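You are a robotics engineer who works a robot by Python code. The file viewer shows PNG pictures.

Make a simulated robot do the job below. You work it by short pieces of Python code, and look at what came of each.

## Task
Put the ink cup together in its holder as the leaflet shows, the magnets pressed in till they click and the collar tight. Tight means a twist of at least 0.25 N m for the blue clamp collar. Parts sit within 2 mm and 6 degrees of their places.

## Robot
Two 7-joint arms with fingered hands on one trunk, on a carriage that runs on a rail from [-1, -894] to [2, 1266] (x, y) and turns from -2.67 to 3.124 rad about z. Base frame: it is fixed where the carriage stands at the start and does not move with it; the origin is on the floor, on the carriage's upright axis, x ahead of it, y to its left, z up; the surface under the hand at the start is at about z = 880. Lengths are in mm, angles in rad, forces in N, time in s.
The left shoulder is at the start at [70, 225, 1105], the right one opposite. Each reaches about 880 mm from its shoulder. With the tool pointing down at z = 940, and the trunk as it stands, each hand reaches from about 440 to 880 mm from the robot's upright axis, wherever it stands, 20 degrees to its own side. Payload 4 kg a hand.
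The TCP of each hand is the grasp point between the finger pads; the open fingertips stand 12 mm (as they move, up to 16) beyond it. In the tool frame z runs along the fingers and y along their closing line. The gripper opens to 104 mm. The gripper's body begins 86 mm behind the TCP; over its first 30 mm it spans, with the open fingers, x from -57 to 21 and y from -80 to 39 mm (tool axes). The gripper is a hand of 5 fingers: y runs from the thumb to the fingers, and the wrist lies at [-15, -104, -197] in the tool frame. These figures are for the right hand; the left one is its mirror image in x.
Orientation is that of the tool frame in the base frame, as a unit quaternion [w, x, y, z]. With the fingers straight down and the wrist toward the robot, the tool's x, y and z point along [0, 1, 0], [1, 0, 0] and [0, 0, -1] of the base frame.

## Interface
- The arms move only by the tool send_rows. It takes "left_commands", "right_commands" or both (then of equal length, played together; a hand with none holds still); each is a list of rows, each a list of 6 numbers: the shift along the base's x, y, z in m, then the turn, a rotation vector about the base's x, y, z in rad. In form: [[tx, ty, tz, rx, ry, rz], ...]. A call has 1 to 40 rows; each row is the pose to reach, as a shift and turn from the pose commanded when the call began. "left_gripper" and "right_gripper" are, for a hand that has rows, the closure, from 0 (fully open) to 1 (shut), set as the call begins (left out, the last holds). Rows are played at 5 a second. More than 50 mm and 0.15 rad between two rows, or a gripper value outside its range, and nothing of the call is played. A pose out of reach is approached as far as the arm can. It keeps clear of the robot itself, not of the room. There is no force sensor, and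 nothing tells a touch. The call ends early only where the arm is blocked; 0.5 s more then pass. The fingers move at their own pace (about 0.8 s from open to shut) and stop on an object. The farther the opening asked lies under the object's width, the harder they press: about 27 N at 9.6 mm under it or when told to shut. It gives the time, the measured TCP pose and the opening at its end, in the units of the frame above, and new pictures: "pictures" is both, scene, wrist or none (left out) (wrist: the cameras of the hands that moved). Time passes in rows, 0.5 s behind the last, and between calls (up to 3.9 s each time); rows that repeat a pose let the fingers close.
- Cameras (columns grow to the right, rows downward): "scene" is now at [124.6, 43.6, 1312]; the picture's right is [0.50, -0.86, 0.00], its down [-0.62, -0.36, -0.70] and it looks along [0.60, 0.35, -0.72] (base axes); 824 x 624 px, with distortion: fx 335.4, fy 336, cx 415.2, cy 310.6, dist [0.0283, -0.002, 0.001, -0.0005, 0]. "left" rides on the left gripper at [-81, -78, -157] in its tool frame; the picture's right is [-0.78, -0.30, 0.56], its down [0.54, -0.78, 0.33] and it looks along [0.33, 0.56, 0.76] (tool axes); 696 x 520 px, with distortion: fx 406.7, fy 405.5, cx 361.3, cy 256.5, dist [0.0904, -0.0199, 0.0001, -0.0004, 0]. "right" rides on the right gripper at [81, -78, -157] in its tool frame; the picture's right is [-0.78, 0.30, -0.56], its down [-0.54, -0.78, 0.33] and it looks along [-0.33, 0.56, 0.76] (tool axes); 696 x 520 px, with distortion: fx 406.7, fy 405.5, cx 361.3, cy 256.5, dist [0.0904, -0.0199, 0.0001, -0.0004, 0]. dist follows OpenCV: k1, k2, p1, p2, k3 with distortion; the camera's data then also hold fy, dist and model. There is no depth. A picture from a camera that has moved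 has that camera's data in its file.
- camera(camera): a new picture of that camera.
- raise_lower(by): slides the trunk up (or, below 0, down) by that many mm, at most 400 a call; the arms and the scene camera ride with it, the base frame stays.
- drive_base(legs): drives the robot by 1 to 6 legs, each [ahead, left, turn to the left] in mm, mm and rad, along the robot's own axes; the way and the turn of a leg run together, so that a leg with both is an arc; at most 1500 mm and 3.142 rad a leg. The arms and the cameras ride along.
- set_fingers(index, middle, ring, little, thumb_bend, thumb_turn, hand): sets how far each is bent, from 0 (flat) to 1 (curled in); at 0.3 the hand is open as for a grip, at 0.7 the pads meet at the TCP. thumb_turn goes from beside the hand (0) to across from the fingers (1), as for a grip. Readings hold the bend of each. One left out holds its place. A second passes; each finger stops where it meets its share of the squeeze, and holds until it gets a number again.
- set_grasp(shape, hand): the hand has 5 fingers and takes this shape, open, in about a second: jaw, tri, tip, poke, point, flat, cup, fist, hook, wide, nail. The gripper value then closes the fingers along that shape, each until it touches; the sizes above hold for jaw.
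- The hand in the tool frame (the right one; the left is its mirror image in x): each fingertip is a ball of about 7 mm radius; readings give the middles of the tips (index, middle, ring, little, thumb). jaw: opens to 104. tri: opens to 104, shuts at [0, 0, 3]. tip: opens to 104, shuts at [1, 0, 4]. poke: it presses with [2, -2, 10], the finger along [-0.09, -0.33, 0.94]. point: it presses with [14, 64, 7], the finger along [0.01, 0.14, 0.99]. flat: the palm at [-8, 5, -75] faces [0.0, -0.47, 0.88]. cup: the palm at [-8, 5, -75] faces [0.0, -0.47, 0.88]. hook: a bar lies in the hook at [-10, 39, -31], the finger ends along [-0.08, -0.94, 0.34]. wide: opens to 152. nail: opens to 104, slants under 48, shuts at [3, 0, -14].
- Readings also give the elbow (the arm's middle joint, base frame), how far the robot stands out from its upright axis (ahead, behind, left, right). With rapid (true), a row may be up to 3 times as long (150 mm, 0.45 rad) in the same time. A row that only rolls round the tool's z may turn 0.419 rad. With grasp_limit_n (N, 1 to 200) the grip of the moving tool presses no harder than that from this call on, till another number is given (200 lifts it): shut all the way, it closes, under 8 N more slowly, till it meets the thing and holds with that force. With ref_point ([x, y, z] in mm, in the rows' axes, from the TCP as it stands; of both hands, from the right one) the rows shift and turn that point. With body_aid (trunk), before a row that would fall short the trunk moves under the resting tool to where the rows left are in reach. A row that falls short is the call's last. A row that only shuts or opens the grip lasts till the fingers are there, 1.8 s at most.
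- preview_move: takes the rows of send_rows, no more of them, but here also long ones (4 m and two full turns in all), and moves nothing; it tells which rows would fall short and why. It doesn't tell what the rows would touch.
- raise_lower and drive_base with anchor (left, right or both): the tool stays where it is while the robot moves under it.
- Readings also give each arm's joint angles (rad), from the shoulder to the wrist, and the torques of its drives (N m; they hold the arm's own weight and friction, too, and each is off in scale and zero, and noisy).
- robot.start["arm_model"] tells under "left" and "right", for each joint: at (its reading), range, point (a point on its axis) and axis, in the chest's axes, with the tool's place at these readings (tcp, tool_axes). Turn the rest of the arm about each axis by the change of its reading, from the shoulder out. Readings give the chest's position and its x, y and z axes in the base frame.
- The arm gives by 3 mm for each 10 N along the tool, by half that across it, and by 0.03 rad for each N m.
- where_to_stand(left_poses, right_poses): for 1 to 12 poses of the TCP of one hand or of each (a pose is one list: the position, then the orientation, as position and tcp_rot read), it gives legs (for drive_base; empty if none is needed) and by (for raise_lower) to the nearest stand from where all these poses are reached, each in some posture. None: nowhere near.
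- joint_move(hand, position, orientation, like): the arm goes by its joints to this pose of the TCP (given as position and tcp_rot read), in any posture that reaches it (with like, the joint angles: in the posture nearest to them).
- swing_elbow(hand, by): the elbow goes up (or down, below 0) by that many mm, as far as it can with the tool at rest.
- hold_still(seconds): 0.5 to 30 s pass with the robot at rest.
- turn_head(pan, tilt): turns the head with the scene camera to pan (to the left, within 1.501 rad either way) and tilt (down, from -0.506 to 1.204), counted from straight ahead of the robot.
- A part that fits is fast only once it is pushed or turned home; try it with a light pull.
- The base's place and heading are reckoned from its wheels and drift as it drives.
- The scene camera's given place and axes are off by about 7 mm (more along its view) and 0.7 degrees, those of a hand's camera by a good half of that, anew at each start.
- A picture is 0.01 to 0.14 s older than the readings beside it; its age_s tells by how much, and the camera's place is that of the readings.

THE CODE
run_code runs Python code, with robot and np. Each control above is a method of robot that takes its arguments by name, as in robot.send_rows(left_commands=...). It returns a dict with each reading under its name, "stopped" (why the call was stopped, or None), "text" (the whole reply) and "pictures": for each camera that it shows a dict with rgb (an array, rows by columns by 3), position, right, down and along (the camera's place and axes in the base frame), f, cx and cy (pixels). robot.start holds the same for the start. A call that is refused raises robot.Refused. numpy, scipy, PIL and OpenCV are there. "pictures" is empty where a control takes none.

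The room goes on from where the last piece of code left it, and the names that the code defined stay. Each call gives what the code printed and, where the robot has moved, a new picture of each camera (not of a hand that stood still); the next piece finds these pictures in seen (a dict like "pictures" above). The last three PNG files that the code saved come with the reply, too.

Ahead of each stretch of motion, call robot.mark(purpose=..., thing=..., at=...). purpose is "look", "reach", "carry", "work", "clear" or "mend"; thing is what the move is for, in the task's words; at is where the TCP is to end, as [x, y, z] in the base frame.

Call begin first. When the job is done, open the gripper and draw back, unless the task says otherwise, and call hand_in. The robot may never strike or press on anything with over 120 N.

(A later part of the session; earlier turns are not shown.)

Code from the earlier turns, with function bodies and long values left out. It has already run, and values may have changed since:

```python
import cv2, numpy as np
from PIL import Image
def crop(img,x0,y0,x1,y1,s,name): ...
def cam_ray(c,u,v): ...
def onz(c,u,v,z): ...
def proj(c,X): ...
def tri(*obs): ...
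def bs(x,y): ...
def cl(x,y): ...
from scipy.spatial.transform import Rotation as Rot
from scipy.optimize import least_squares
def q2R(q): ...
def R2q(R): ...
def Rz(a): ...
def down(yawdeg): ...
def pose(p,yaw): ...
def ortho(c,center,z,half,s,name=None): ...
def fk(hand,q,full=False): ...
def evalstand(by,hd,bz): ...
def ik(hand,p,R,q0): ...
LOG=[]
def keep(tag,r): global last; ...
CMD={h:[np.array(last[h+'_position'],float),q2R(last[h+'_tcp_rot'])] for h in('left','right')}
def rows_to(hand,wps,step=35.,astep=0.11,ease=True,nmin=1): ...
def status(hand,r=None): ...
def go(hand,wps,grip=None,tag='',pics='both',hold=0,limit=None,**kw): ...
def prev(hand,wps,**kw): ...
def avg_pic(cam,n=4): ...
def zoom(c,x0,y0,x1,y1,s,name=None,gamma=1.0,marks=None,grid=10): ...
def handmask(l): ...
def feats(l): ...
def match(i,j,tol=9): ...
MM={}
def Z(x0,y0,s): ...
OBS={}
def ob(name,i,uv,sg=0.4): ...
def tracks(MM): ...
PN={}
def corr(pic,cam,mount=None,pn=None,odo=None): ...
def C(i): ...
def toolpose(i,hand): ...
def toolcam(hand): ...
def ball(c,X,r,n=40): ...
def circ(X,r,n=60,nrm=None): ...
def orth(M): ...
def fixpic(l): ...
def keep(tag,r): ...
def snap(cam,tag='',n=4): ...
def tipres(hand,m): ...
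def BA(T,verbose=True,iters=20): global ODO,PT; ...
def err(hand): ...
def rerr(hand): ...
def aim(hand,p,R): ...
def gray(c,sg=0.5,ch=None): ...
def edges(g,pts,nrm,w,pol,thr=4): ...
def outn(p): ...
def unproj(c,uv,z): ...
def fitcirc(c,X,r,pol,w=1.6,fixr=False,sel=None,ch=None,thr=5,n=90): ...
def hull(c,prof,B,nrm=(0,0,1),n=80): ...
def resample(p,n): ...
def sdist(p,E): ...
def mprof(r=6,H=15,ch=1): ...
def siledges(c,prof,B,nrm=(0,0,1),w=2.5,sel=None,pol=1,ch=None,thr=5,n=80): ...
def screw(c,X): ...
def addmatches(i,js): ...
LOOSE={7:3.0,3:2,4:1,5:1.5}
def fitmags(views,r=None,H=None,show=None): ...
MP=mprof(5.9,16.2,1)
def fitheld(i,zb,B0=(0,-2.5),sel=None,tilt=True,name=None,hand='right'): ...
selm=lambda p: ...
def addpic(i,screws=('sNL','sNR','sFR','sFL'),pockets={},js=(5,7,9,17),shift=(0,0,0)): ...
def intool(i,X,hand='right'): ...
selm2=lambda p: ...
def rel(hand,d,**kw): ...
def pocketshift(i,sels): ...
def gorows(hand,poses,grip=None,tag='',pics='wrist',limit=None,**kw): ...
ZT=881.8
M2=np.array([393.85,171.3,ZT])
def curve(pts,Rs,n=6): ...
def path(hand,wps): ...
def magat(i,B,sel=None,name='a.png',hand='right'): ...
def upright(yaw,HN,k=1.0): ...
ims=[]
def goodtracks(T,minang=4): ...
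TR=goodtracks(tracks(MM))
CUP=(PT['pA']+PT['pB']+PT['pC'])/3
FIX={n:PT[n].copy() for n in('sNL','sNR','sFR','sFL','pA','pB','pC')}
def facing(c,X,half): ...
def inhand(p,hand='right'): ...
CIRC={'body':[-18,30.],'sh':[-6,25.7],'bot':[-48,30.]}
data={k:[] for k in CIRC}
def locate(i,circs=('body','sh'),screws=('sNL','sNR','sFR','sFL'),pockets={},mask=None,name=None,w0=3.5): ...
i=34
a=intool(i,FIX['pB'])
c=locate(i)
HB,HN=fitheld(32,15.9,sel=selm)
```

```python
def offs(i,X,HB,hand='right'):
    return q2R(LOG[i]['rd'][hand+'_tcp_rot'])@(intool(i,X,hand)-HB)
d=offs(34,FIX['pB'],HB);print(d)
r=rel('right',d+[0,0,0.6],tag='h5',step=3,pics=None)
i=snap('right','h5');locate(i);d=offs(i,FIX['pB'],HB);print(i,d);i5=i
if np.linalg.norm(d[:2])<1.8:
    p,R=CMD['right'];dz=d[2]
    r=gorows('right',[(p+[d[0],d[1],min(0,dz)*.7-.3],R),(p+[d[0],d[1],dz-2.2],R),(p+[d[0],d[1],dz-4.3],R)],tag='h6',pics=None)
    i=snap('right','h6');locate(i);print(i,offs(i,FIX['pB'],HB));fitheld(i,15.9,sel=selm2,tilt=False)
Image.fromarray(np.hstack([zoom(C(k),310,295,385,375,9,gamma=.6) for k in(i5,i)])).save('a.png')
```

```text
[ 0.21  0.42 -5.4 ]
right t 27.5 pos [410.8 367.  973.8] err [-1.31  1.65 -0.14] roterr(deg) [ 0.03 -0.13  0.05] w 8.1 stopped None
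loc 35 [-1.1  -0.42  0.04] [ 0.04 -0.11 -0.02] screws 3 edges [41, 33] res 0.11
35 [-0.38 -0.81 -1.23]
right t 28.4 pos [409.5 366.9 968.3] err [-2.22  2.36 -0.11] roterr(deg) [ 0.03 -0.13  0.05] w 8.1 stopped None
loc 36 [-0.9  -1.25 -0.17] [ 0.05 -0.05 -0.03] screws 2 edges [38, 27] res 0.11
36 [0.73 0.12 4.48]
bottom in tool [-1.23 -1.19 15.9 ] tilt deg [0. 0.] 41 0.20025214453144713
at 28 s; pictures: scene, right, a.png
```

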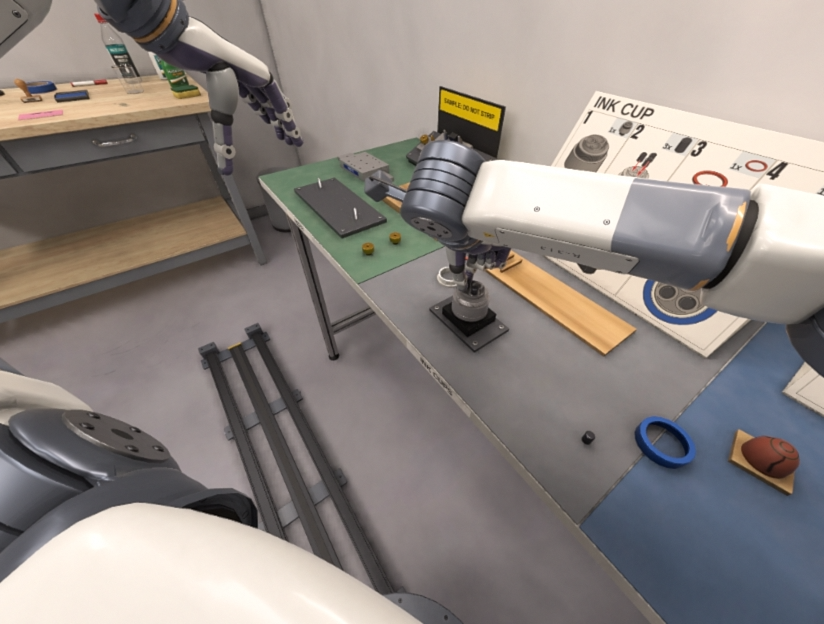

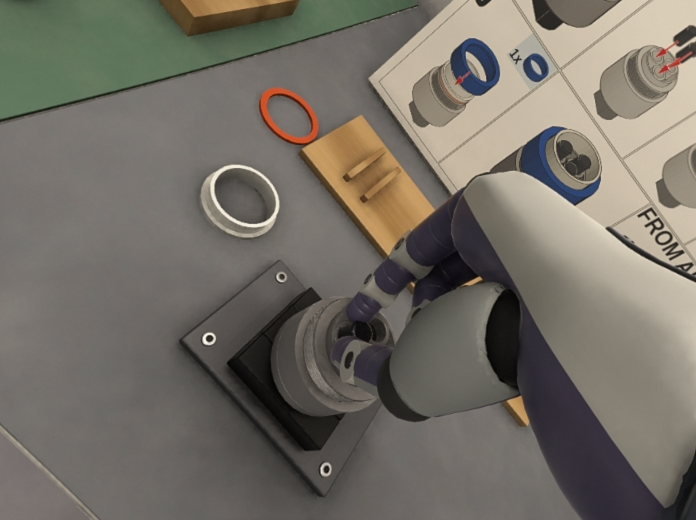

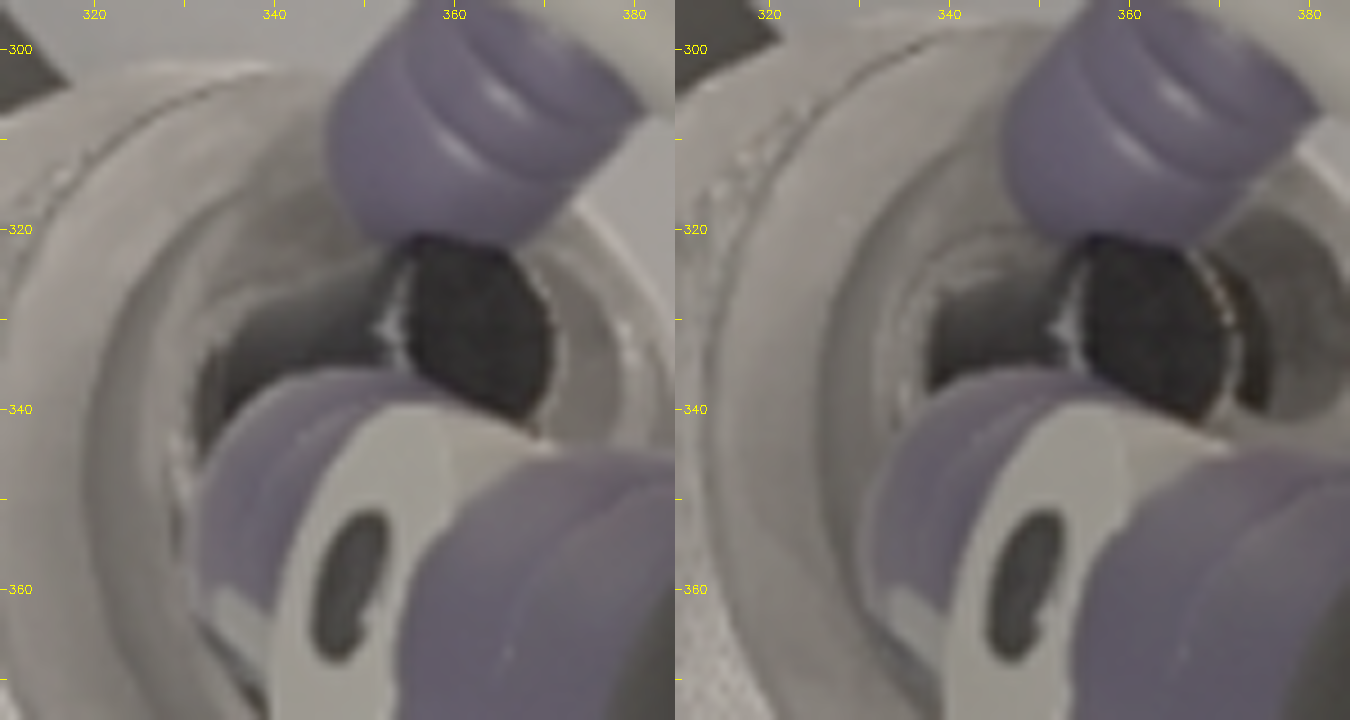

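```python
b1=magat(28,unproj(C(28),(403,453),ZT+8)[0]-[0,0,8],name=None);b2=magat(32,unproj(C(32),(356,487),ZT+8)[0]-[0,0,8],name=None)
M3=(b1+b2)/2
Rg=down(55);tg=M3+[0,0,16]-Rg@[0,-1.8,0];E0=np.array([-1.8,0.6,-0.3])
robot.mark(purpose='clear',thing='magnet',at=[410,365,998])
p,R=CMD['right']
r=gorows('right',[(p+[0,0,dz],R) for dz in(0,0,0,4,12,22)],grip=0.78,tag='r2',pics=None)
i=snap('right','r2');c=locate(i)
zoom(c,285,295,385,395,9,'b.png',gamma=.6,marks=[(proj(c,circ(FIX[n]+[0,0,10.7],5,30)),(255,255,0)) for n in('pB','pC')])
robot.mark(purpose='reach',thing='magnet',at=[float(x) for x in tg])
wp=path('right',[((405,300,1002),down(28)),(tg-E0+[0,25,60],down(52)),(tg-E0+[0,0,35],Rg),(tg-E0+[0,0,14],Rg)])
prev('right',wp+[(tg-E0,Rg)],step=32)
```

```text
magnet [394.56 106.84 881.8 ] in tool [-55.7  -34.27  29.38] 80 0.19890501967432783
magnet [394.45 107.04 881.8 ] in tool [-84.31 -45.85 105.47] 80 0.10292551945315154
right t 30.8 pos [408.7 366.7 990.2] err [-3.02  2.16 -0.21] roterr(deg) [ 0.03 -0.13 -0.01] w 22.6 stopped None
loc 37 [-0.08 -1.2  -0.66] [-0.04 -0.01 -0.01] screws 3 edges [48, 44] res 0.1
every row is in reach
right fingertips at the last pose, as now bent (base frame): [[406.0, 124.0, 894.0], [399.0, 101.0, 945.0], [412.0, 89.0, 953.0], [421.0, 81.0, 960.0], [384.0, 93.0, 895.0]]
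at 31 s; pictures: scene, right, b.png
```

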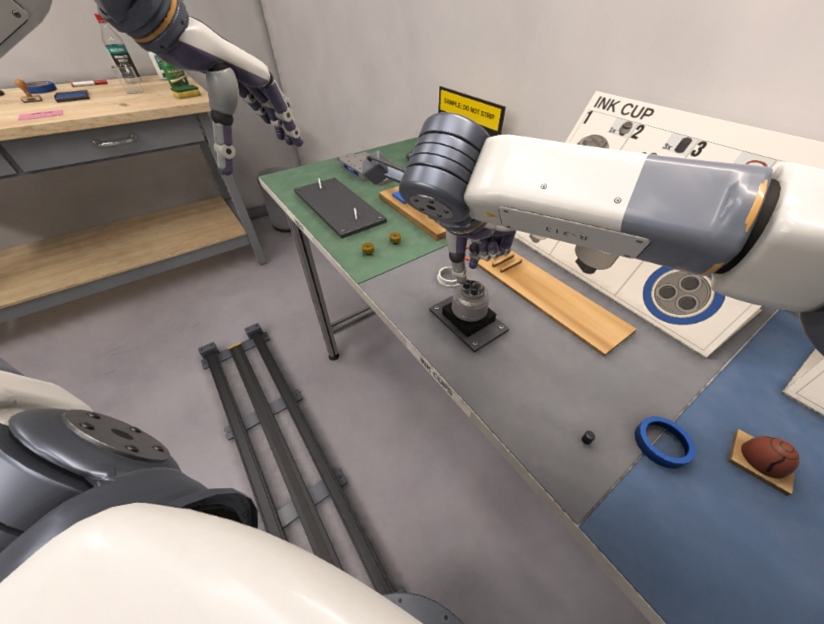

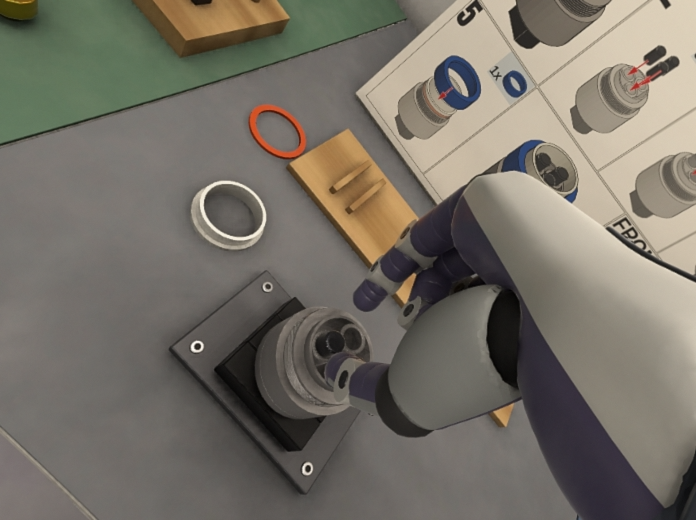

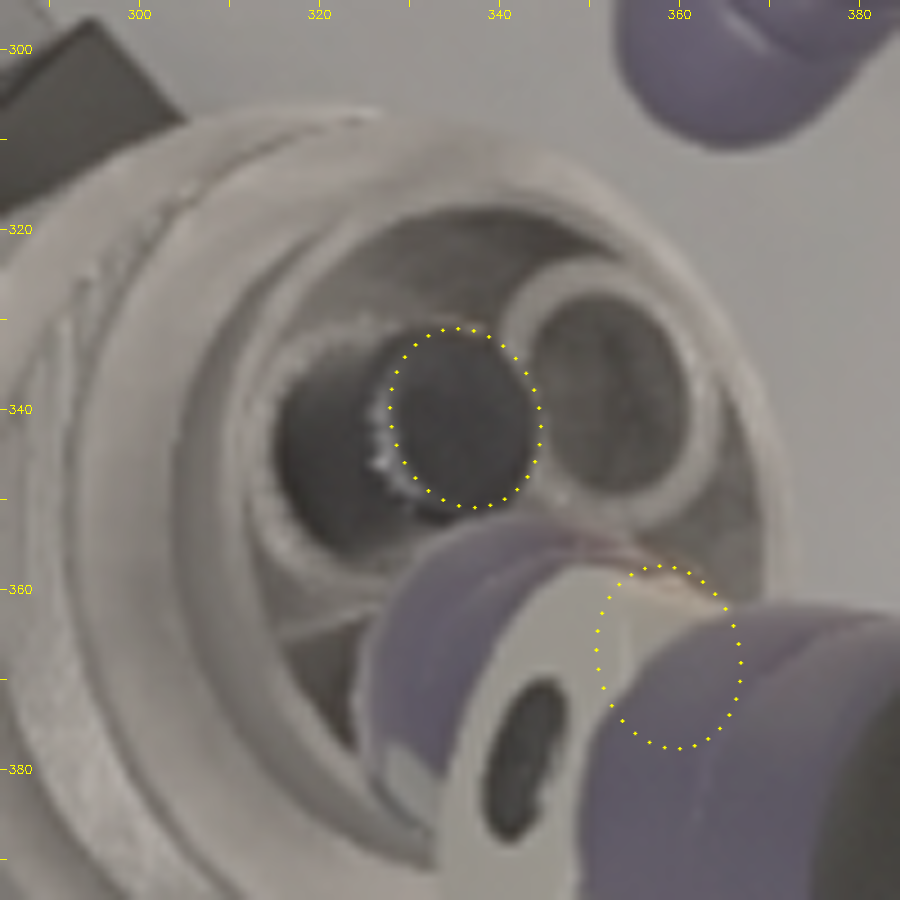

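```python
r=go('right',wp,tag='c1',step=32,pics=None,hold=1)
i=snap('right','c1');print(i,r['right_joint angles'])
B=magat(i,M3,sel=lambda p:p[:,1]<348)
```

```text
right t 33.5 pos [393.5 107.6 913.7] err [-3.84 -0.21  1.6 ] roterr(deg) [ 0.33 -0.1  -0.02] w 22.6 stopped None
38 [1.616, 0.775, -1.595, 2.423, -2.145, 1.278, -1.937]
magnet [394.13 105.33 881.8 ] in tool [-1.86 -1.64 31.89] 49 0.09834613275603488
at 34 s; pictures: scene, right, a.png
```

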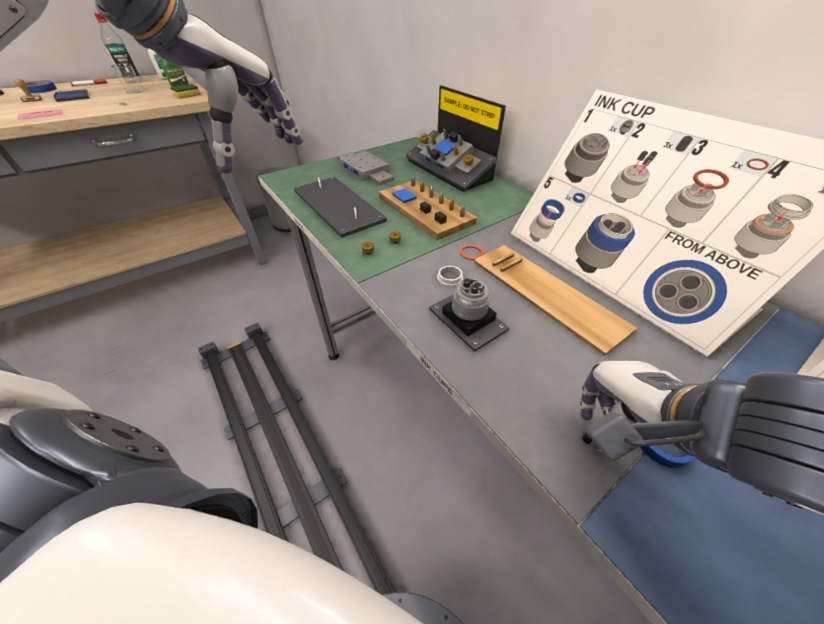

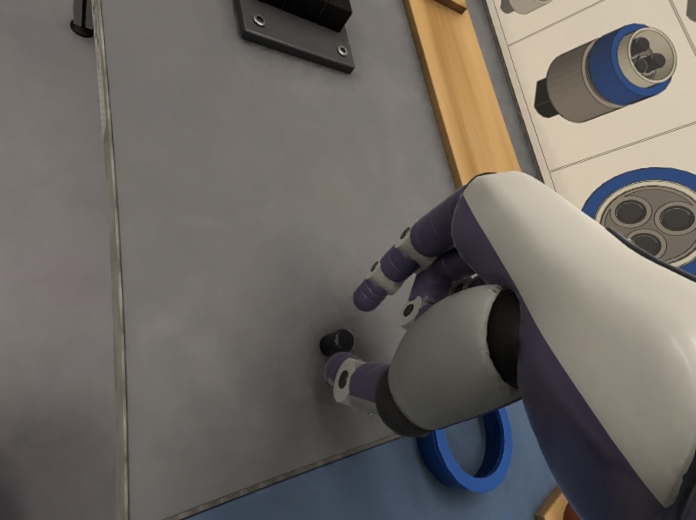

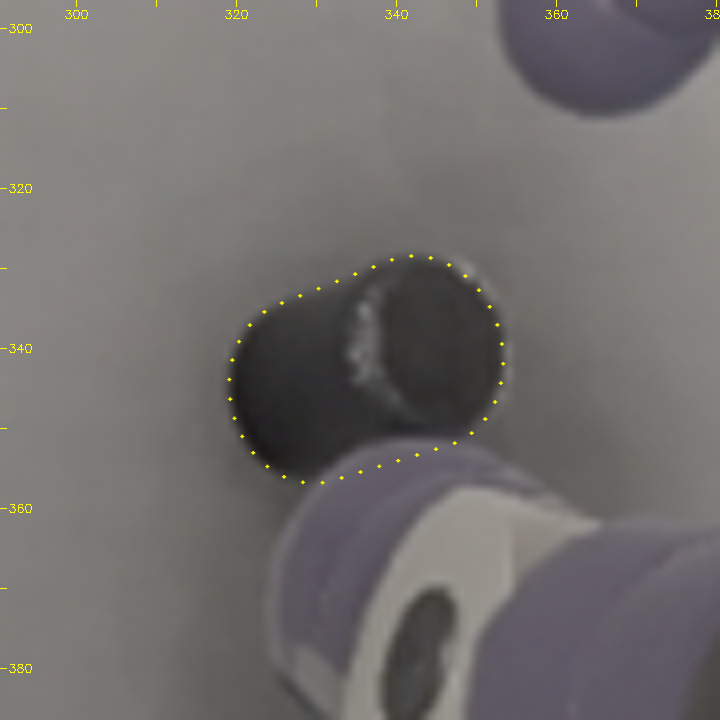

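```python
Rn=q2R(last['right_tcp_rot']);d=Rn@(intool(i,B)-[-0.2,-1.6,15.8]);p,R=CMD['right'];print(d)
r=gorows('right',[(p+d*[.8,.8,.35],R),(p+d*[1,1,.75],R),(p+d,R)],tag='c2')
ia=len(LOG)-1;Bp=magat(ia,B,sel=lambda p:p[:,1]<342,name='b.png');z1=r['right_position'][2]
r=gorows('right',[tuple(CMD['right'])]*2,grip=1,limit=9,tag='g3')
zb=(z1+last['right_position'][2])/2-ZT
robot.mark(purpose='carry',thing='magnet',at=[425,356,969])
p,R=CMD['right']
r=go('right',path('right',[(p+[0,0,30],R),(p+[10,80,90],down(68))]),tag='l3',step=22,pics=None)
i=snap('right','l3');print(i,zb)
HB,HN=fitheld(i,zb,sel=selm,name='a.png')
```

```text
[  1.37  -0.89 -16.09]
right t 34.5 pos [396.3 107.8 894.3] err [-2.4   0.87 -1.71] roterr(deg) [ 0.33 -0.1  -0.02] w 22.6 stopped None
magnet [393.4  106.16 881.8 ] in tool [ 1.41 -3.06 12.49] 51 0.11684352470331305
right t 35.8 pos [396.3 107.7 894.4] err [-2.4   0.77 -1.61] roterr(deg) [ 0.33 -0.1  -0.17] w 7.5 stopped None
right t 37.7 pos [407.5 190.1 986.9] err [-1.2   3.17  0.89] roterr(deg) [ 0.29 -0.29 -0.01] w 8.0 stopped None
41 12.549999999999955
bottom in tool [ 0.82 -2.02 12.55] tilt deg [1.18 0.8 ] 79 0.2828341133011918
at 38 s; pictures: scene, right, b.png, a.png
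```

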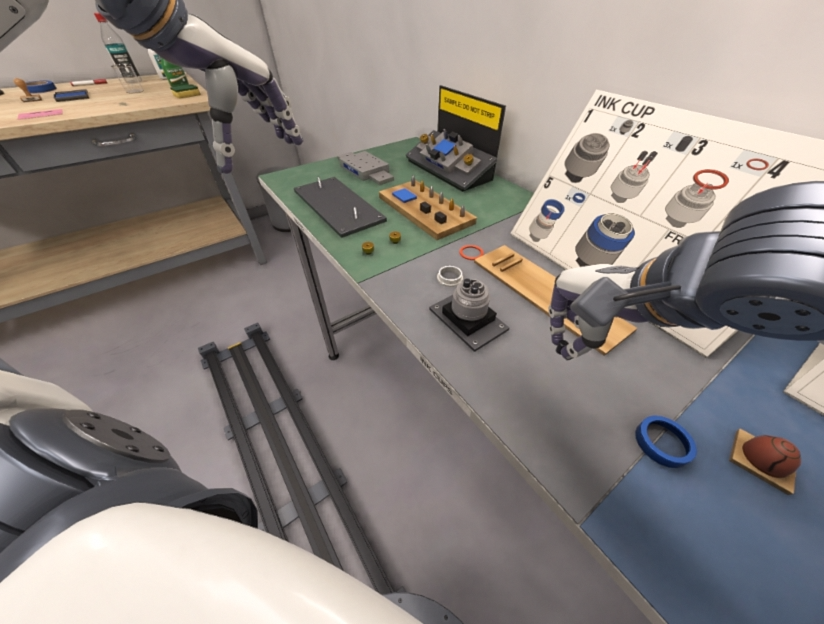

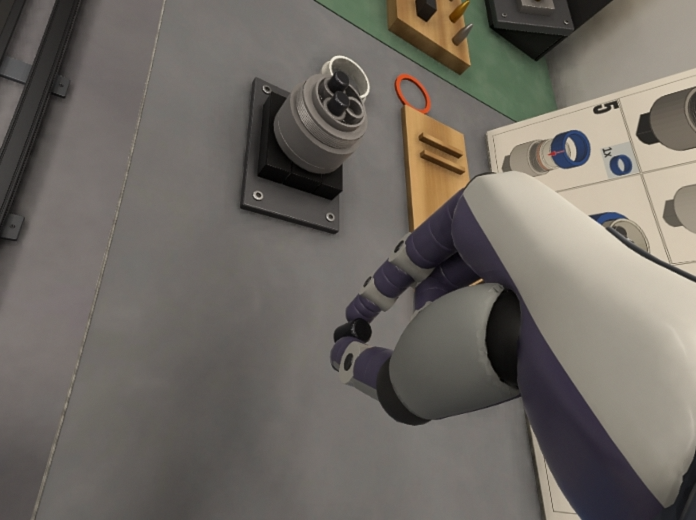

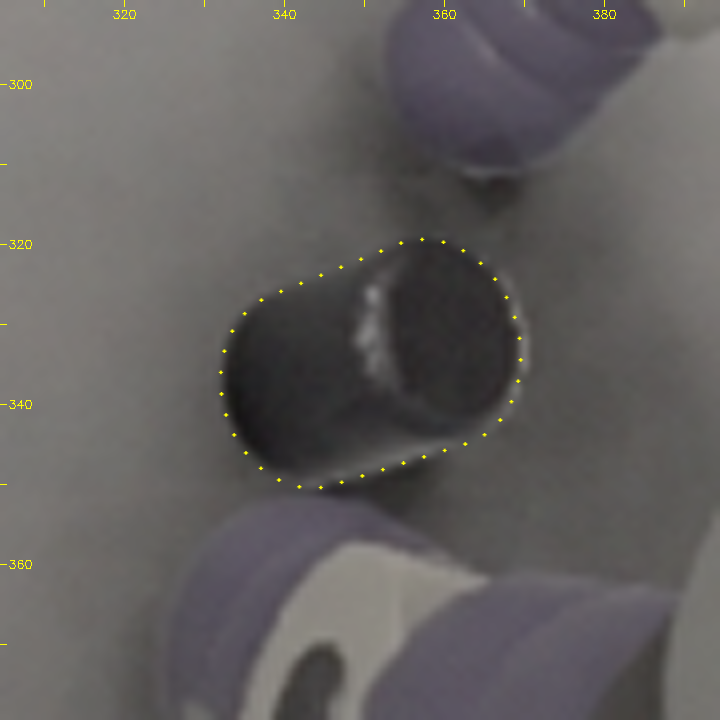

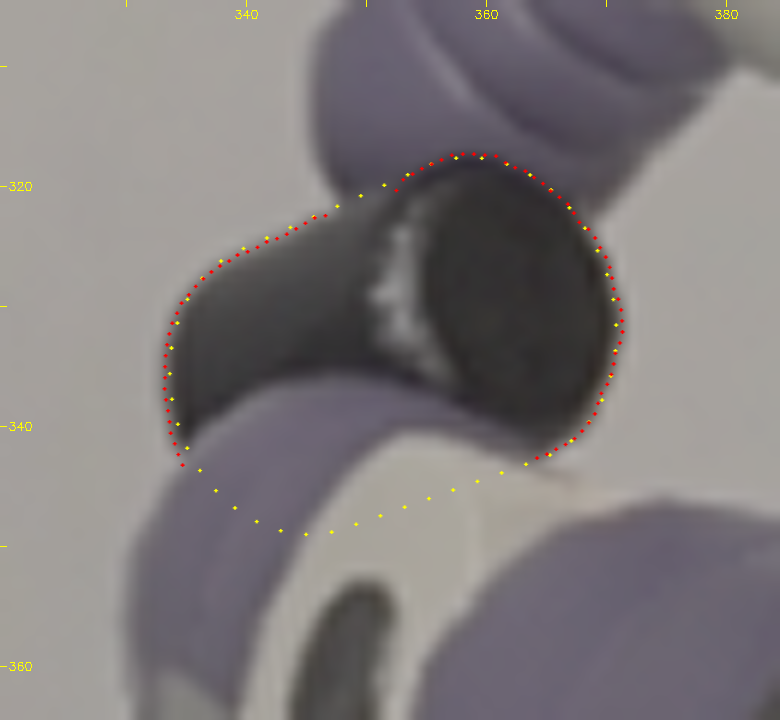

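```python
print([(i,l['tag']) for i,l in enumerate(LOG)][-6:])
for i in (38,39,40,41,29,30,13,15): LOOSE[i]=3.0
for i in (9,12,17,20,22,26,28,32,34): LOOSE[i]=2.5
for i in (38,39,40):
    addpic(i,screws=('sNR','sFR'),js=(1,12,15,28,32,9,5))
addpic(29,screws=('sNR','sFR'),js=(1,12,32,9,38));addpic(13,screws=('sNR','sFR'),js=(1,28,32,9,38))
addpic(41,screws=('sNR','sFR'),js=(2,5,7,20,34,9))
TR=goodtracks(tracks(MM));BA({**TR,**OBS},iters=15)
def magfit(views):
    B=np.array(views[0][2],float);CC={i:C(i) for i,_,_ in views}
    for it in range(2):
        E={i:siledges(CC[i],MP,B,w=3-it,sel=s,thr=4) for i,s,_ in views}
        s=least_squares(lambda v:np.concatenate([sdist(hull(CC[i],MP,v),e) for i,e in E.items()]),B,loss='cauchy',f_scale=.3);B=s.x
    return B,np.median(np.abs(s.fun))
print(magfit([(28,None,M3),(32,None,M3),(38,lambda p:p[:,1]<348,M3),(39,lambda p:p[:,1]<342,M3)]))
print(magfit([(i,None,M2) for i in (7,9,12,15,17)]+[(28,lambda p:p[:,1]<348,M2),(29,lambda p:p[:,1]<342,M2)]))
for i in (13,15,29,39,40): print(i,intool(i,np.r_[LOG[i]['tool'][0][:2],ZT]),LOG[i]['tool'][0][2]-ZT)
```

```text
[(36, 'h6'), (37, 'r2'), (38, 'c1'), (39, 'c2'), (40, 'g3'), (41, 'l3')]
sNR [-1.56 -0.66]
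sFR [-0.5  -0.55]
sFR [-1.59  1.53]
sNR [1.52 0.02]
sFR [ 0.67 -0.02]
sNR [-0.02 -0.08]
sFR [ 0.15 -0.28]
sNR [ 1.47 -0.79]
sFR [ 1.33 -0.77]
scene [ 9.64  1.22 -2.64] [ 0.41  0.14 -0.05] +- [1.54 1.35 1.56] [0.12 0.15 0.11]
left [-0.86 -1.29  2.1 ] [0.22 0.32 0.46] +- [1.31 1.12 1.47] [0.12 0.13 0.12]
right [-0.42  1.6  -0.4 ] [ 0.09 -0.18 -0.17] +- [0.59 0.65 1.42] [0.1  0.09 0.09]
0 start scene 101 med px 0.25 [-0.03 -0.05  0.07] [-0.   -0.02  0.  ]
1 start right 64 med px 0.16 [ 0.02 -0.18  0.17] [-0.03 -0.03 -0.02]
2 start left 79 med px 0.23 [ 0.01  0.22 -0.01] [0.03 0.   0.04]
3 turned scene 92 med px 0.29 [ 0.2   0.07 -0.27] [-0.01  0.04 -0.02]
4 turned left 22 med px 0.22 [ 0.1  -0.2   0.01] [-0.03 -0.   -0.07]
5 turned right 113 med px 0.21 [-0.43  0.21 -0.29] [-0.05  0.06  0.12]
7 a1 right 131 med px 0.17 [ 0.95 -0.44  0.68] [-0.02 -0.04  0.04]
9 a2 right 87 med px 0.2 [ 0.57 -0.02 -0.21] [-0.04  0.13  0.12]
12 a3 right 35 med px 0.28 [-0.62  0.05 -0.03] [-0.08 -0.12 -0.07]
13 a4 right 21 med px 0.28 [-0.46  0.02 -0.68] [0.02 0.02 0.02]
15 g1 right 28 med px 0.25 [ 0.09  0.32 -0.79] [-0.02  0.04 -0.02]
17 l1 right 70 med px 0.17 [ 0.36  0.39 -0.33] [-0.12  0.04 -0.  ]
20 h1 right 62 med px 0.15 [-0.39 -0.37 -0.49] [ 0.05  0.02 -0.02]
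22 h2 right 36 med px 0.17 [-0.02 -0.56 -0.07] [ 0.12  0.06 -0.03]
26 r1 right 57 med px 0.18 [-0.16  1.36  0.65] [ 0.03 -0.02  0.07]
28 b1 right 37 med px 0.14 [-0.26  0.3   0.45] [ 0.01 -0.04 -0.06]
29 b2 right 17 med px 0.1 [-1.07 -0.04  0.16] [-0.01 -0.05 -0.09]
32 l2 right 78 med px 0.18 [-0.04 -0.7  -1.14] [ 0.13 -0.07  0.02]
34 h4 right 79 med px 0.18 [0.46 0.06 1.31] [0.   0.02 0.01]
38 c1 right 25 med px 0.18 [ 1.36  0.46 -0.72] [0.02 0.21 0.09]
39 c2 right 26 med px 0.17 [0.4  0.04 0.59] [ 0.1  -0.02 -0.07]
40 g3 right 33 med px 0.17 [0.24 0.27 0.74] [ 0.08  0.01 -0.05]
41 l3 right 37 med px 0.24 [-1.   -0.58 -0.56] [-0.04  0.02 -0.09]
sNL [383.75 405.16 890.62] +- [0.97 0.63 1.26] [0.5, 0.1, 0.1, 0.1, 0.1, 0.1, 0.1, 0.1, 0.1, 0.0]
sNR [383.82 305.07 890.83] +- [0.89 0.57 1.23] [0.4, 0.1, 0.1, 0.4, 0.0, 1.1, 0.0, 0.0, 0.0, 0.1, 0.1, 0.2, 0.1, 0.2, 0.1, 0.1]
sFR [443.85 305.1  890.66] +- [0.88 0.56 1.23] [0.2, 0.1, 0.1, 0.2, 0.7, 0.1, 0.4, 0.1, 0.1, 0.1, 0.3, 0.2, 0.0, 0.0, 0.1]
sFL [443.74 405.28 890.46] +- [0.99 0.62 1.31] [0.0, 0.1, 0.0, 0.0, 0.1, 0.0]
pB [408.72 364.35 956.63] +- [0.92 0.57 1.24] [0.2, 0.1, 0.3, 0.3, 0.1, 0.1, 0.0, 0.0, 0.4]
pA [424.33 355.28 956.64] +- [0.92 0.57 1.25] [0.3, 0.1, 0.1, 0.4, 0.1, 0.1, 0.1]
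pC [408.72 346.22 956.65] +- [0.91 0.57 1.25] [0.3, 0.0, 0.1, 0.3, 0.1, 0.3]
bNL [536.44 470.26 885.97] +- [1.51 1.13 2.44] [0.2, 0.3]
bFL [625.4  471.1  886.03] +- [2.08 1.29 2.76] [0.2, 0.5]
m1 [418.41 204.88 897.29] +- [1.03 0.62 1.82] [0.2, 0.2, 0.1]
m2 [393.77 170.91 897.87] +- [0.97 0.67 1.78] [0.4, 0.4, 0.4]
(array([394.86, 106.33, 880.81]), np.float64(0.2032925820188325))
(array([393.76, 171.18, 880.96]), np.float64(0.30785558701808213))
13 [-0.29  0.44 15.32] 16.0
15 [-0.21 -0.17 15.41] 16.200000000000045
29 [-0.52  0.92 15.56] 15.400000000000091
39 [ 0.28 -0.34 13.09] 12.5
40 [ 0.01 -0.44 13.34] 12.600000000000023
at 38 s; pictures: none, as the robot has not moved
```

```python
FIX={n:PT[n].copy() for n in FIX};CUP=(FIX['pA']+FIX['pB']+FIX['pC'])/3
HB,HN=fitheld(41,13.7,sel=selm);HBt,_=fitheld(41,13.7,sel=selm2,tilt=False)
Rg=upright(93,HN,.4);tg=FIX['pA']+[0,0,7]-Rg@HB
E0=np.array([-1.5,2.0,0.0]);Rc=Rot.from_rotvec(np.radians([-.2,.2,0])).as_matrix()@Rg
wp=path('right',[(tg-E0+[0,-30,16],Rc),(tg-E0+[0,0,15],Rc),(tg-E0,Rc)])
t=robot.preview_move(right_commands=rows_to('right',wp+[(tg-E0-[0,0,10],Rc)],step=24))['text'];print(t)
if t.startswith('every'):
    r=go('right',wp,tag='h7',step=24,pics=None,hold=1);print(r['right_joint angles'])
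    i=snap('right','h7');print(i);c=locate(i);print(offs(i,FIX['pA'],HB));fitheld(i,13.7,sel=selm2,tilt=False)
    zoom(c,270,280,400,400,8,'a.png',gamma=.6,marks=[(proj(c,circ(FIX['pA'],rr,40)),(255,255,0)) for rr in(8.35,6.2)]+[(proj(c,circ(CUP+[0,0,CIRC[k][0]],CIRC[k][1],60)),(0,255,0)) for k in('body','sh')])
```

```text
bottom in tool [ 0.61 -2.33 13.7 ] tilt deg [-1.84  5.55] 78 0.09704176498927089
bottom in tool [ 0.35 -1.17 13.7 ] tilt deg [0. 0.] 46 0.12368124535545633
every row is in reach
right fingertips at the last pose, as now bent (base frame): [[423.0, 365.0, 963.0], [432.0, 352.0, 1026.0], [449.0, 350.0, 1032.0], [461.0, 350.0, 1037.0], [425.0, 344.0, 965.0]]
right t 40.1 pos [423.2 356.3 977.2] err [-2.97  1.2  -0.22] roterr(deg) [ 0.26 -0.21 -0.13] w 8.0 stopped None
[1.632, 0.155, -1.45, 1.477, -1.625, 1.028, -2.997]
42
loc 42 [-0.51  1.11 -0.52] [-0.05  0.08 -0.07] screws 3 edges [44, 50] res 0.11
[ 2.02 -0.28 -6.26]
bottom in tool [ 0.22 -1.13 13.7 ] tilt deg [0. 0.] 47 0.10014989374235483
at 40 s; pictures: scene, right, a.png
```

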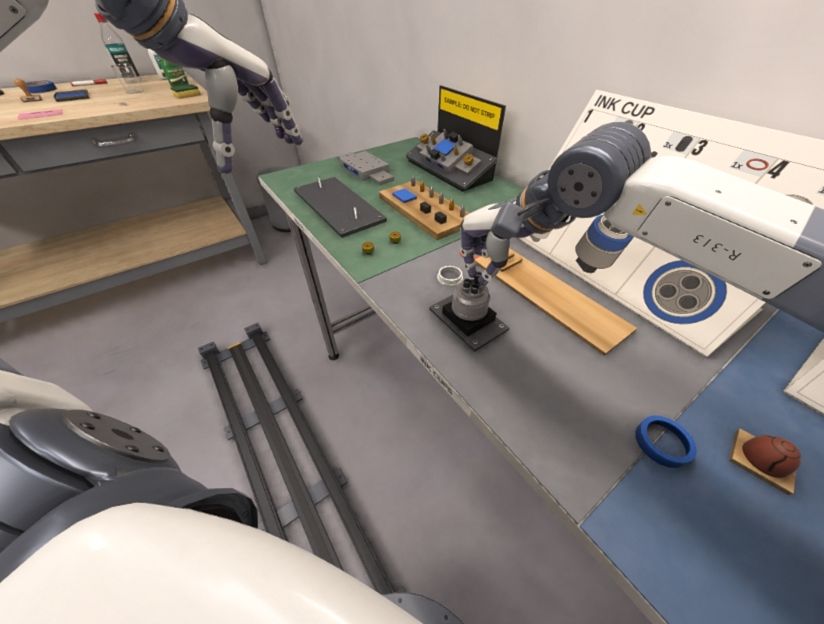

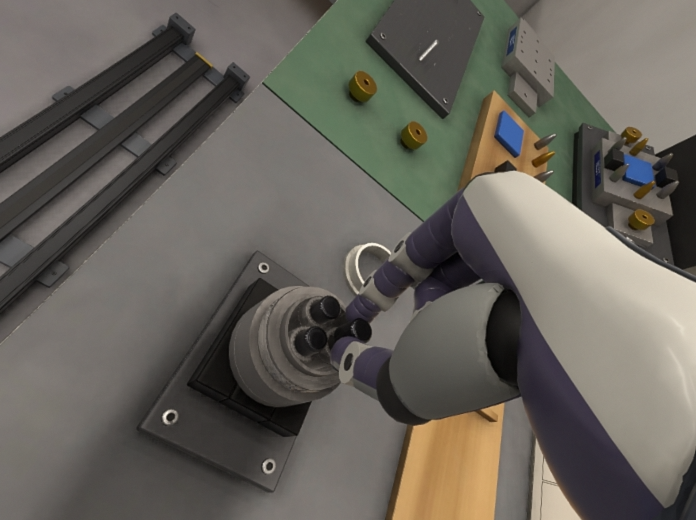

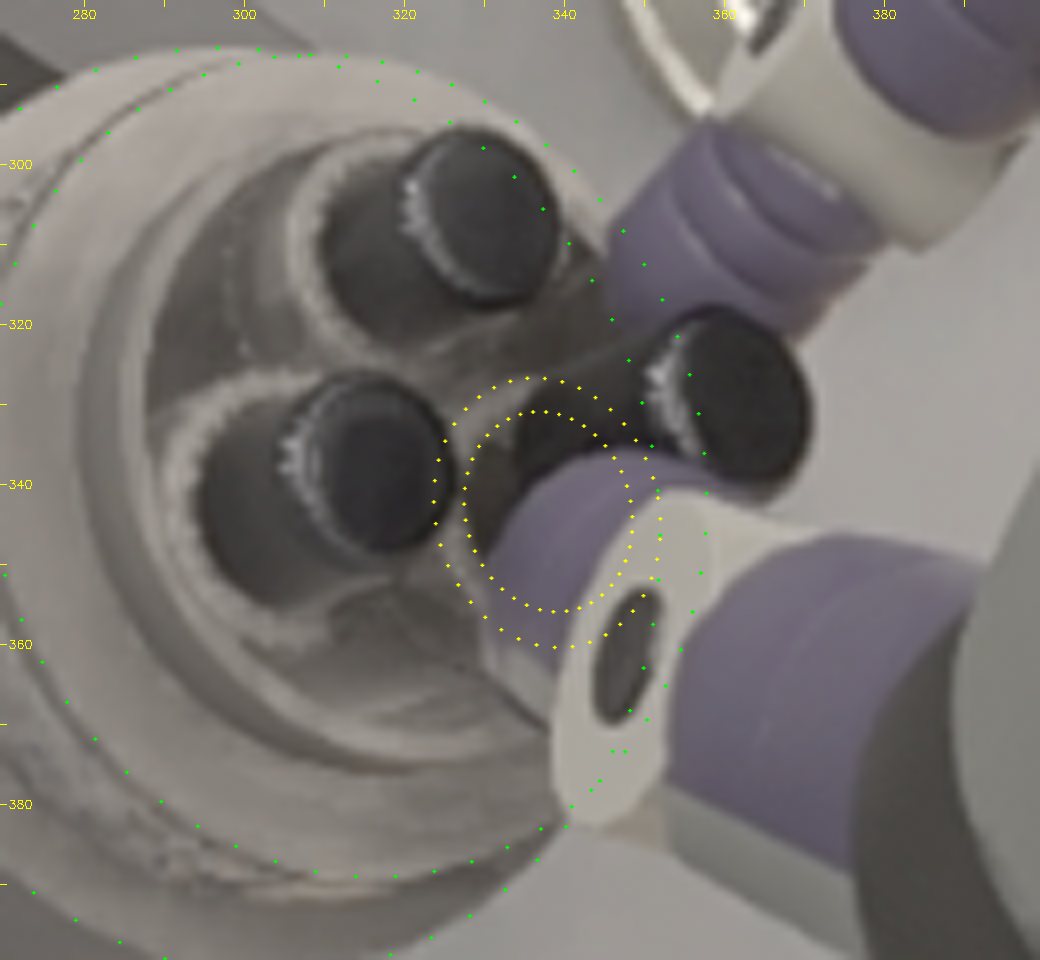

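```python
HB=np.array([0.45,-2.1,13.7])
d=offs(42,FIX['pA'],HB);print(d);p,R=CMD['right']
r=gorows('right',[(p+d*[.7,.7,.35],R),(p+d*[1,1,.7],R),(p+d+[0,0,.9],R)],tag='h8',pics=None)
i=snap('right','h8');locate(i);d=offs(i,FIX['pA'],HB);print(i,d);i5=i
if np.linalg.norm(d[:2])<1.8:
    p,R=CMD['right'];dz=d[2]
    r=gorows('right',[(p+[d[0],d[1],min(0,dz)*.7-.2],R),(p+[d[0],d[1],dz-1.6],R),(p+[d[0],d[1],dz-3.0],R)],tag='h9',pics=None)
    i=snap('right','h9');locate(i);print(i,offs(i,FIX['pA'],HB));fitheld(i,13.7,sel=selm2,tilt=False)
Image.fromarray(np.hstack([zoom(C(k),305,290,385,375,9,gamma=.5) for k in(i5,i)])).save('a.png')
```

```text
[ 1.88 -0.52 -6.27]
right t 40.9 pos [424.8 355.3 972.1] err [-3.24  0.72  0.05] roterr(deg) [ 0.03 -0.09 -0.36] w 8.0 stopped None
loc 43 [ 0.31  1.35 -0.48] [ 0.02  0.04 -0.03] screws 3 edges [44, 50] res 0.1
43 [-0.55  0.23 -1.22]
right t 41.7 pos [424.6 356.9 966.9] err [-2.9   2.1  -0.94] roterr(deg) [ 0.03 -0.09 -0.36] w 8.0 stopped None
loc 44 [-0.26  0.27  0.7 ] [0.04 0.02 0.01] screws 3 edges [43, 47] res 0.14
44 [ 0.22 -0.29  2.81]
bottom in tool [ 0.21 -1.16 13.7 ] tilt deg [ 0. -0.] 47 0.10040241986206411
at 42 s; pictures: scene, right, a.png
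```

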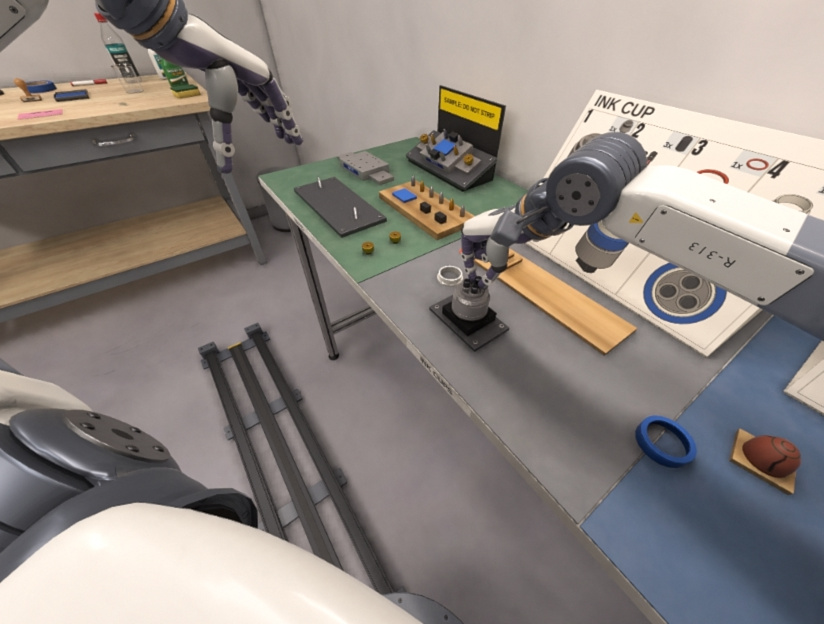

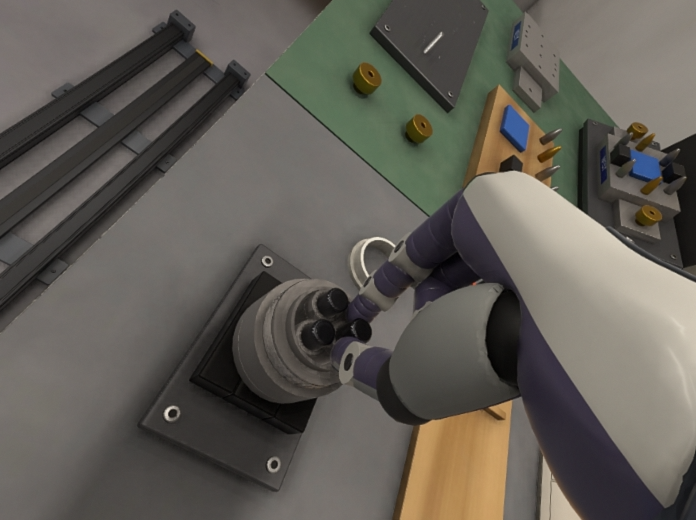

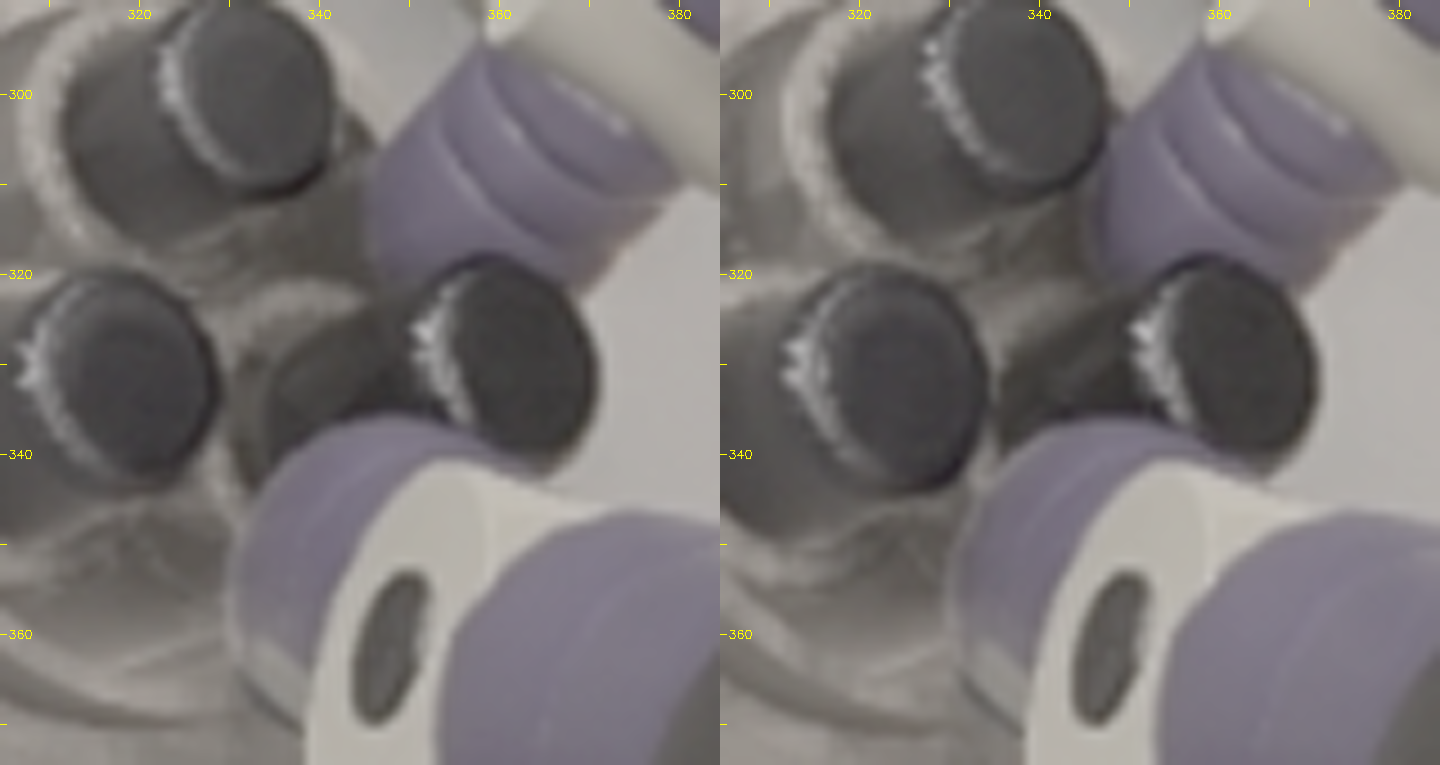

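```python
robot.mark(purpose='clear',thing='magnet',at=[424,356,992])
p,R=CMD['right']
r=gorows('right',[(p+[0,0,dz],R) for dz in(0,0,0,4,11)]+[(p+[0,0,19],down(90)),(p+[0,0,24],down(85))],grip=0.78,tag='r3',pics=None)
i=snap('right','r3');c=locate(i)
zoom(c,275,280,385,390,9,'a.png',gamma=.6,marks=[(proj(c,circ(FIX[n]+[0,0,10.7],5,30)),(255,255,0)) for n in('pA','pB','pC')])
```

```text
right t 44.2 pos [425.  356.3 991.7] err [-2.5   1.5  -0.14] roterr(deg) [0.01 0.23 0.07] w 21.9 stopped None
loc 45 [-0.99  0.47 -0.56] [ 0.01 -0.04 -0.  ] screws 3 edges [49, 50] res 0.1
at 44 s; pictures: scene, right, a.png
```

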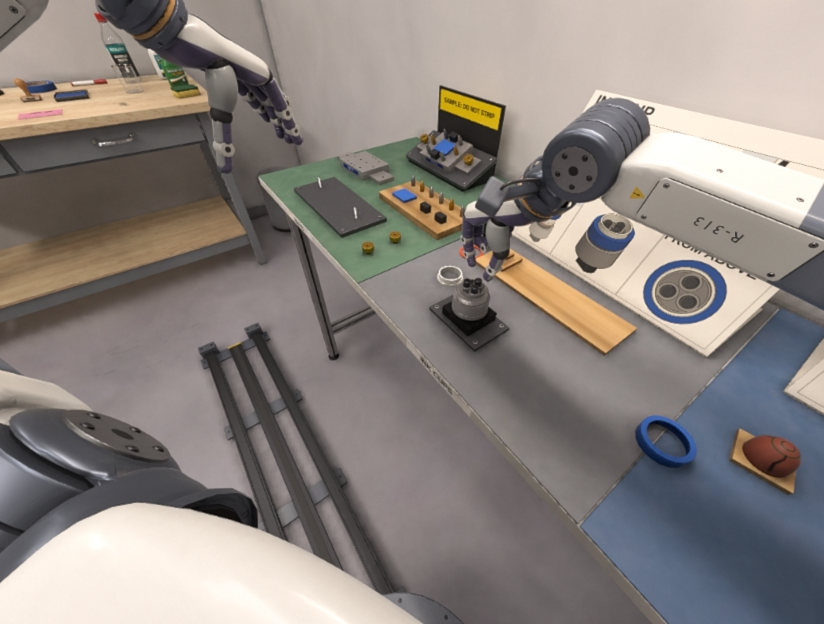

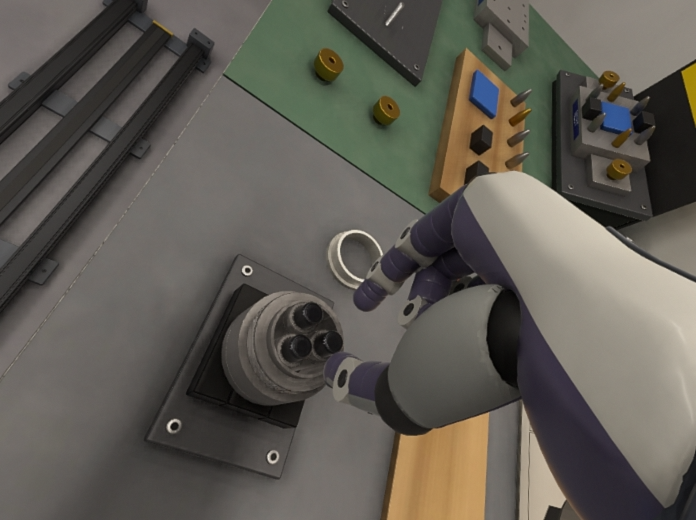

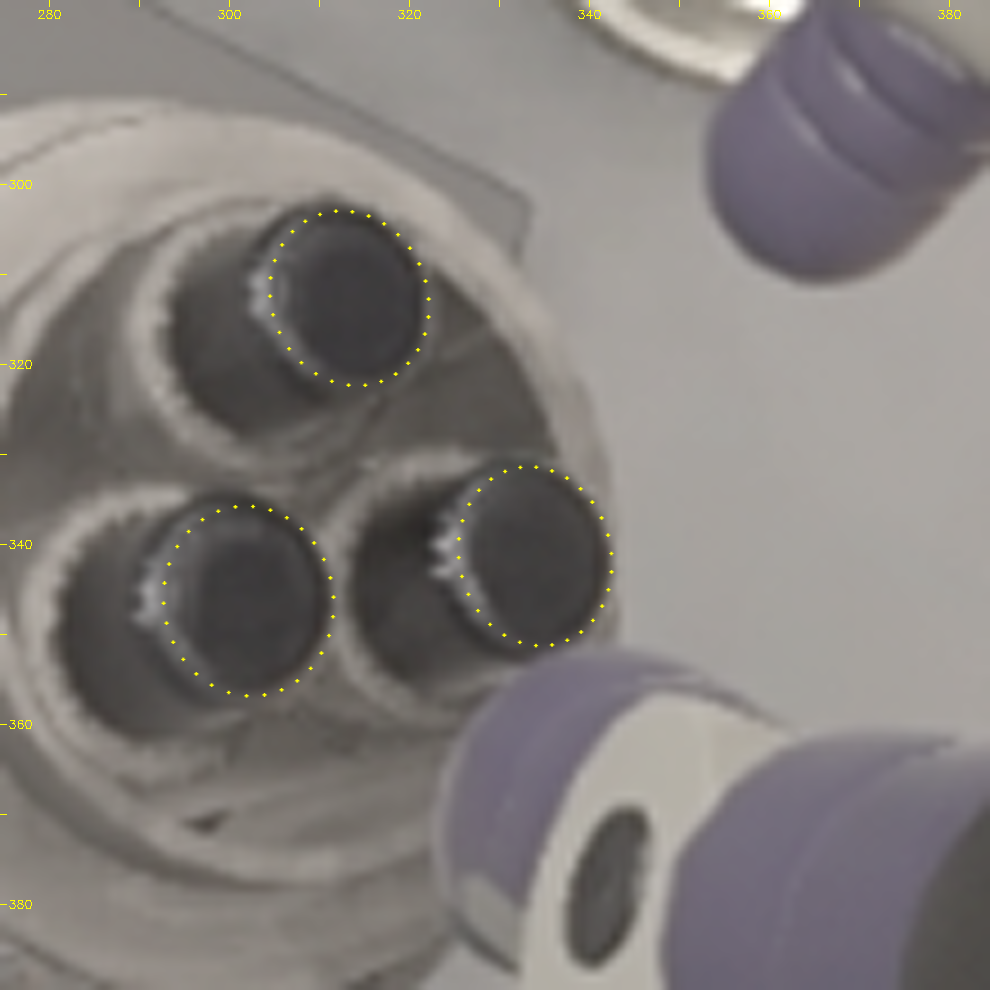

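```python
robot.mark(purpose='reach',thing='magnet',at=[424,355,985])
r=keep('poke',robot.set_grasp(shape='poke',hand='right'));print(r['right_fingertips'],r['right_bend'])
fd=np.array([-0.09,-0.33,0.94]);fd/=np.linalg.norm(fd)
Rp=upright(68,-fd,0.8);TIP=np.array([2,-2,3.])   # ball centre
E0=np.array([-2.5,1.5,0.0])
tg=FIX['pA']+[0,0,10.7+6.5+6]-Rp@TIP
t=robot.preview_move(right_commands=rows_to('right',[(tg-E0,Rp),(tg-E0-[0,0,20],Rp),(tg-E0+[-16,9,-20],Rp),(tg-E0+[-16,-9,-20],Rp)]))['text'];print(t)
if t.startswith('every'):
    r=go('right',path('right',[(tg-E0+[0,0,8],Rp),(tg-E0,Rp)]),tag='p0',step=10,pics=None,limit=200,hold=1);print(r['right_fingertips'],r['right_joint angles'],r['right_joint torques'])
    i=snap('right','p0');print(i);c=locate(i,mask=lambda p:(p[:,0]>338))
    ft=np.array(r['right_fingertips'][0])
    zoom(c,280,270,400,390,8,'a.png',gamma=.6,marks=[(proj(c,circ(FIX[n]+[0,0,10.7],5,30)),(255,255,0)) for n in('pA','pB','pC')]+[(ball(toolcam('right'),ft,6.3),(0,255,0))])
```

```text
[[2.1, 6.4, 5.1], [-8.8, -3.7, -45.1], [-25.6, -7.3, -51.2], [-36.6, -7.8, -54.7], [9.3, 0.4, -37.7]] [0.66, 0.92, 0.92, 0.92, 1.0, 0.95]
every row is in reach
right fingertips at the last pose, as now bent (base frame): [[412.0, 353.0, 960.0], [417.0, 328.0, 1005.0], [430.0, 317.0, 1008.0], [440.0, 309.0, 1011.0], [401.0, 339.0, 1000.0]]
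right t 47.4 pos [427.3 355.4 982.9] err [-2.03  1.39 -0.21] roterr(deg) [ 0.22 -0.2  -0.03] w 0.0 stopped None
[[1.6, 1.0, 2.7], [-8.3, -3.8, -47.4], [-25.0, -6.2, -55.3], [-37.2, -9.5, -60.8], [6.7, -3.7, -40.7]] [1.635, 0.26, -1.525, 1.761, -2.161, 0.937, -2.169] [15.54, 0.74, 8.23, 0.29, -0.75, -0.59, 0.03]
46
loc 46 [-0.59  0.81 -0.44] [-0.02  0.02 -0.05] screws 3 edges [45, 50] res 0.1
at 47 s; pictures: scene, right, a.png
```

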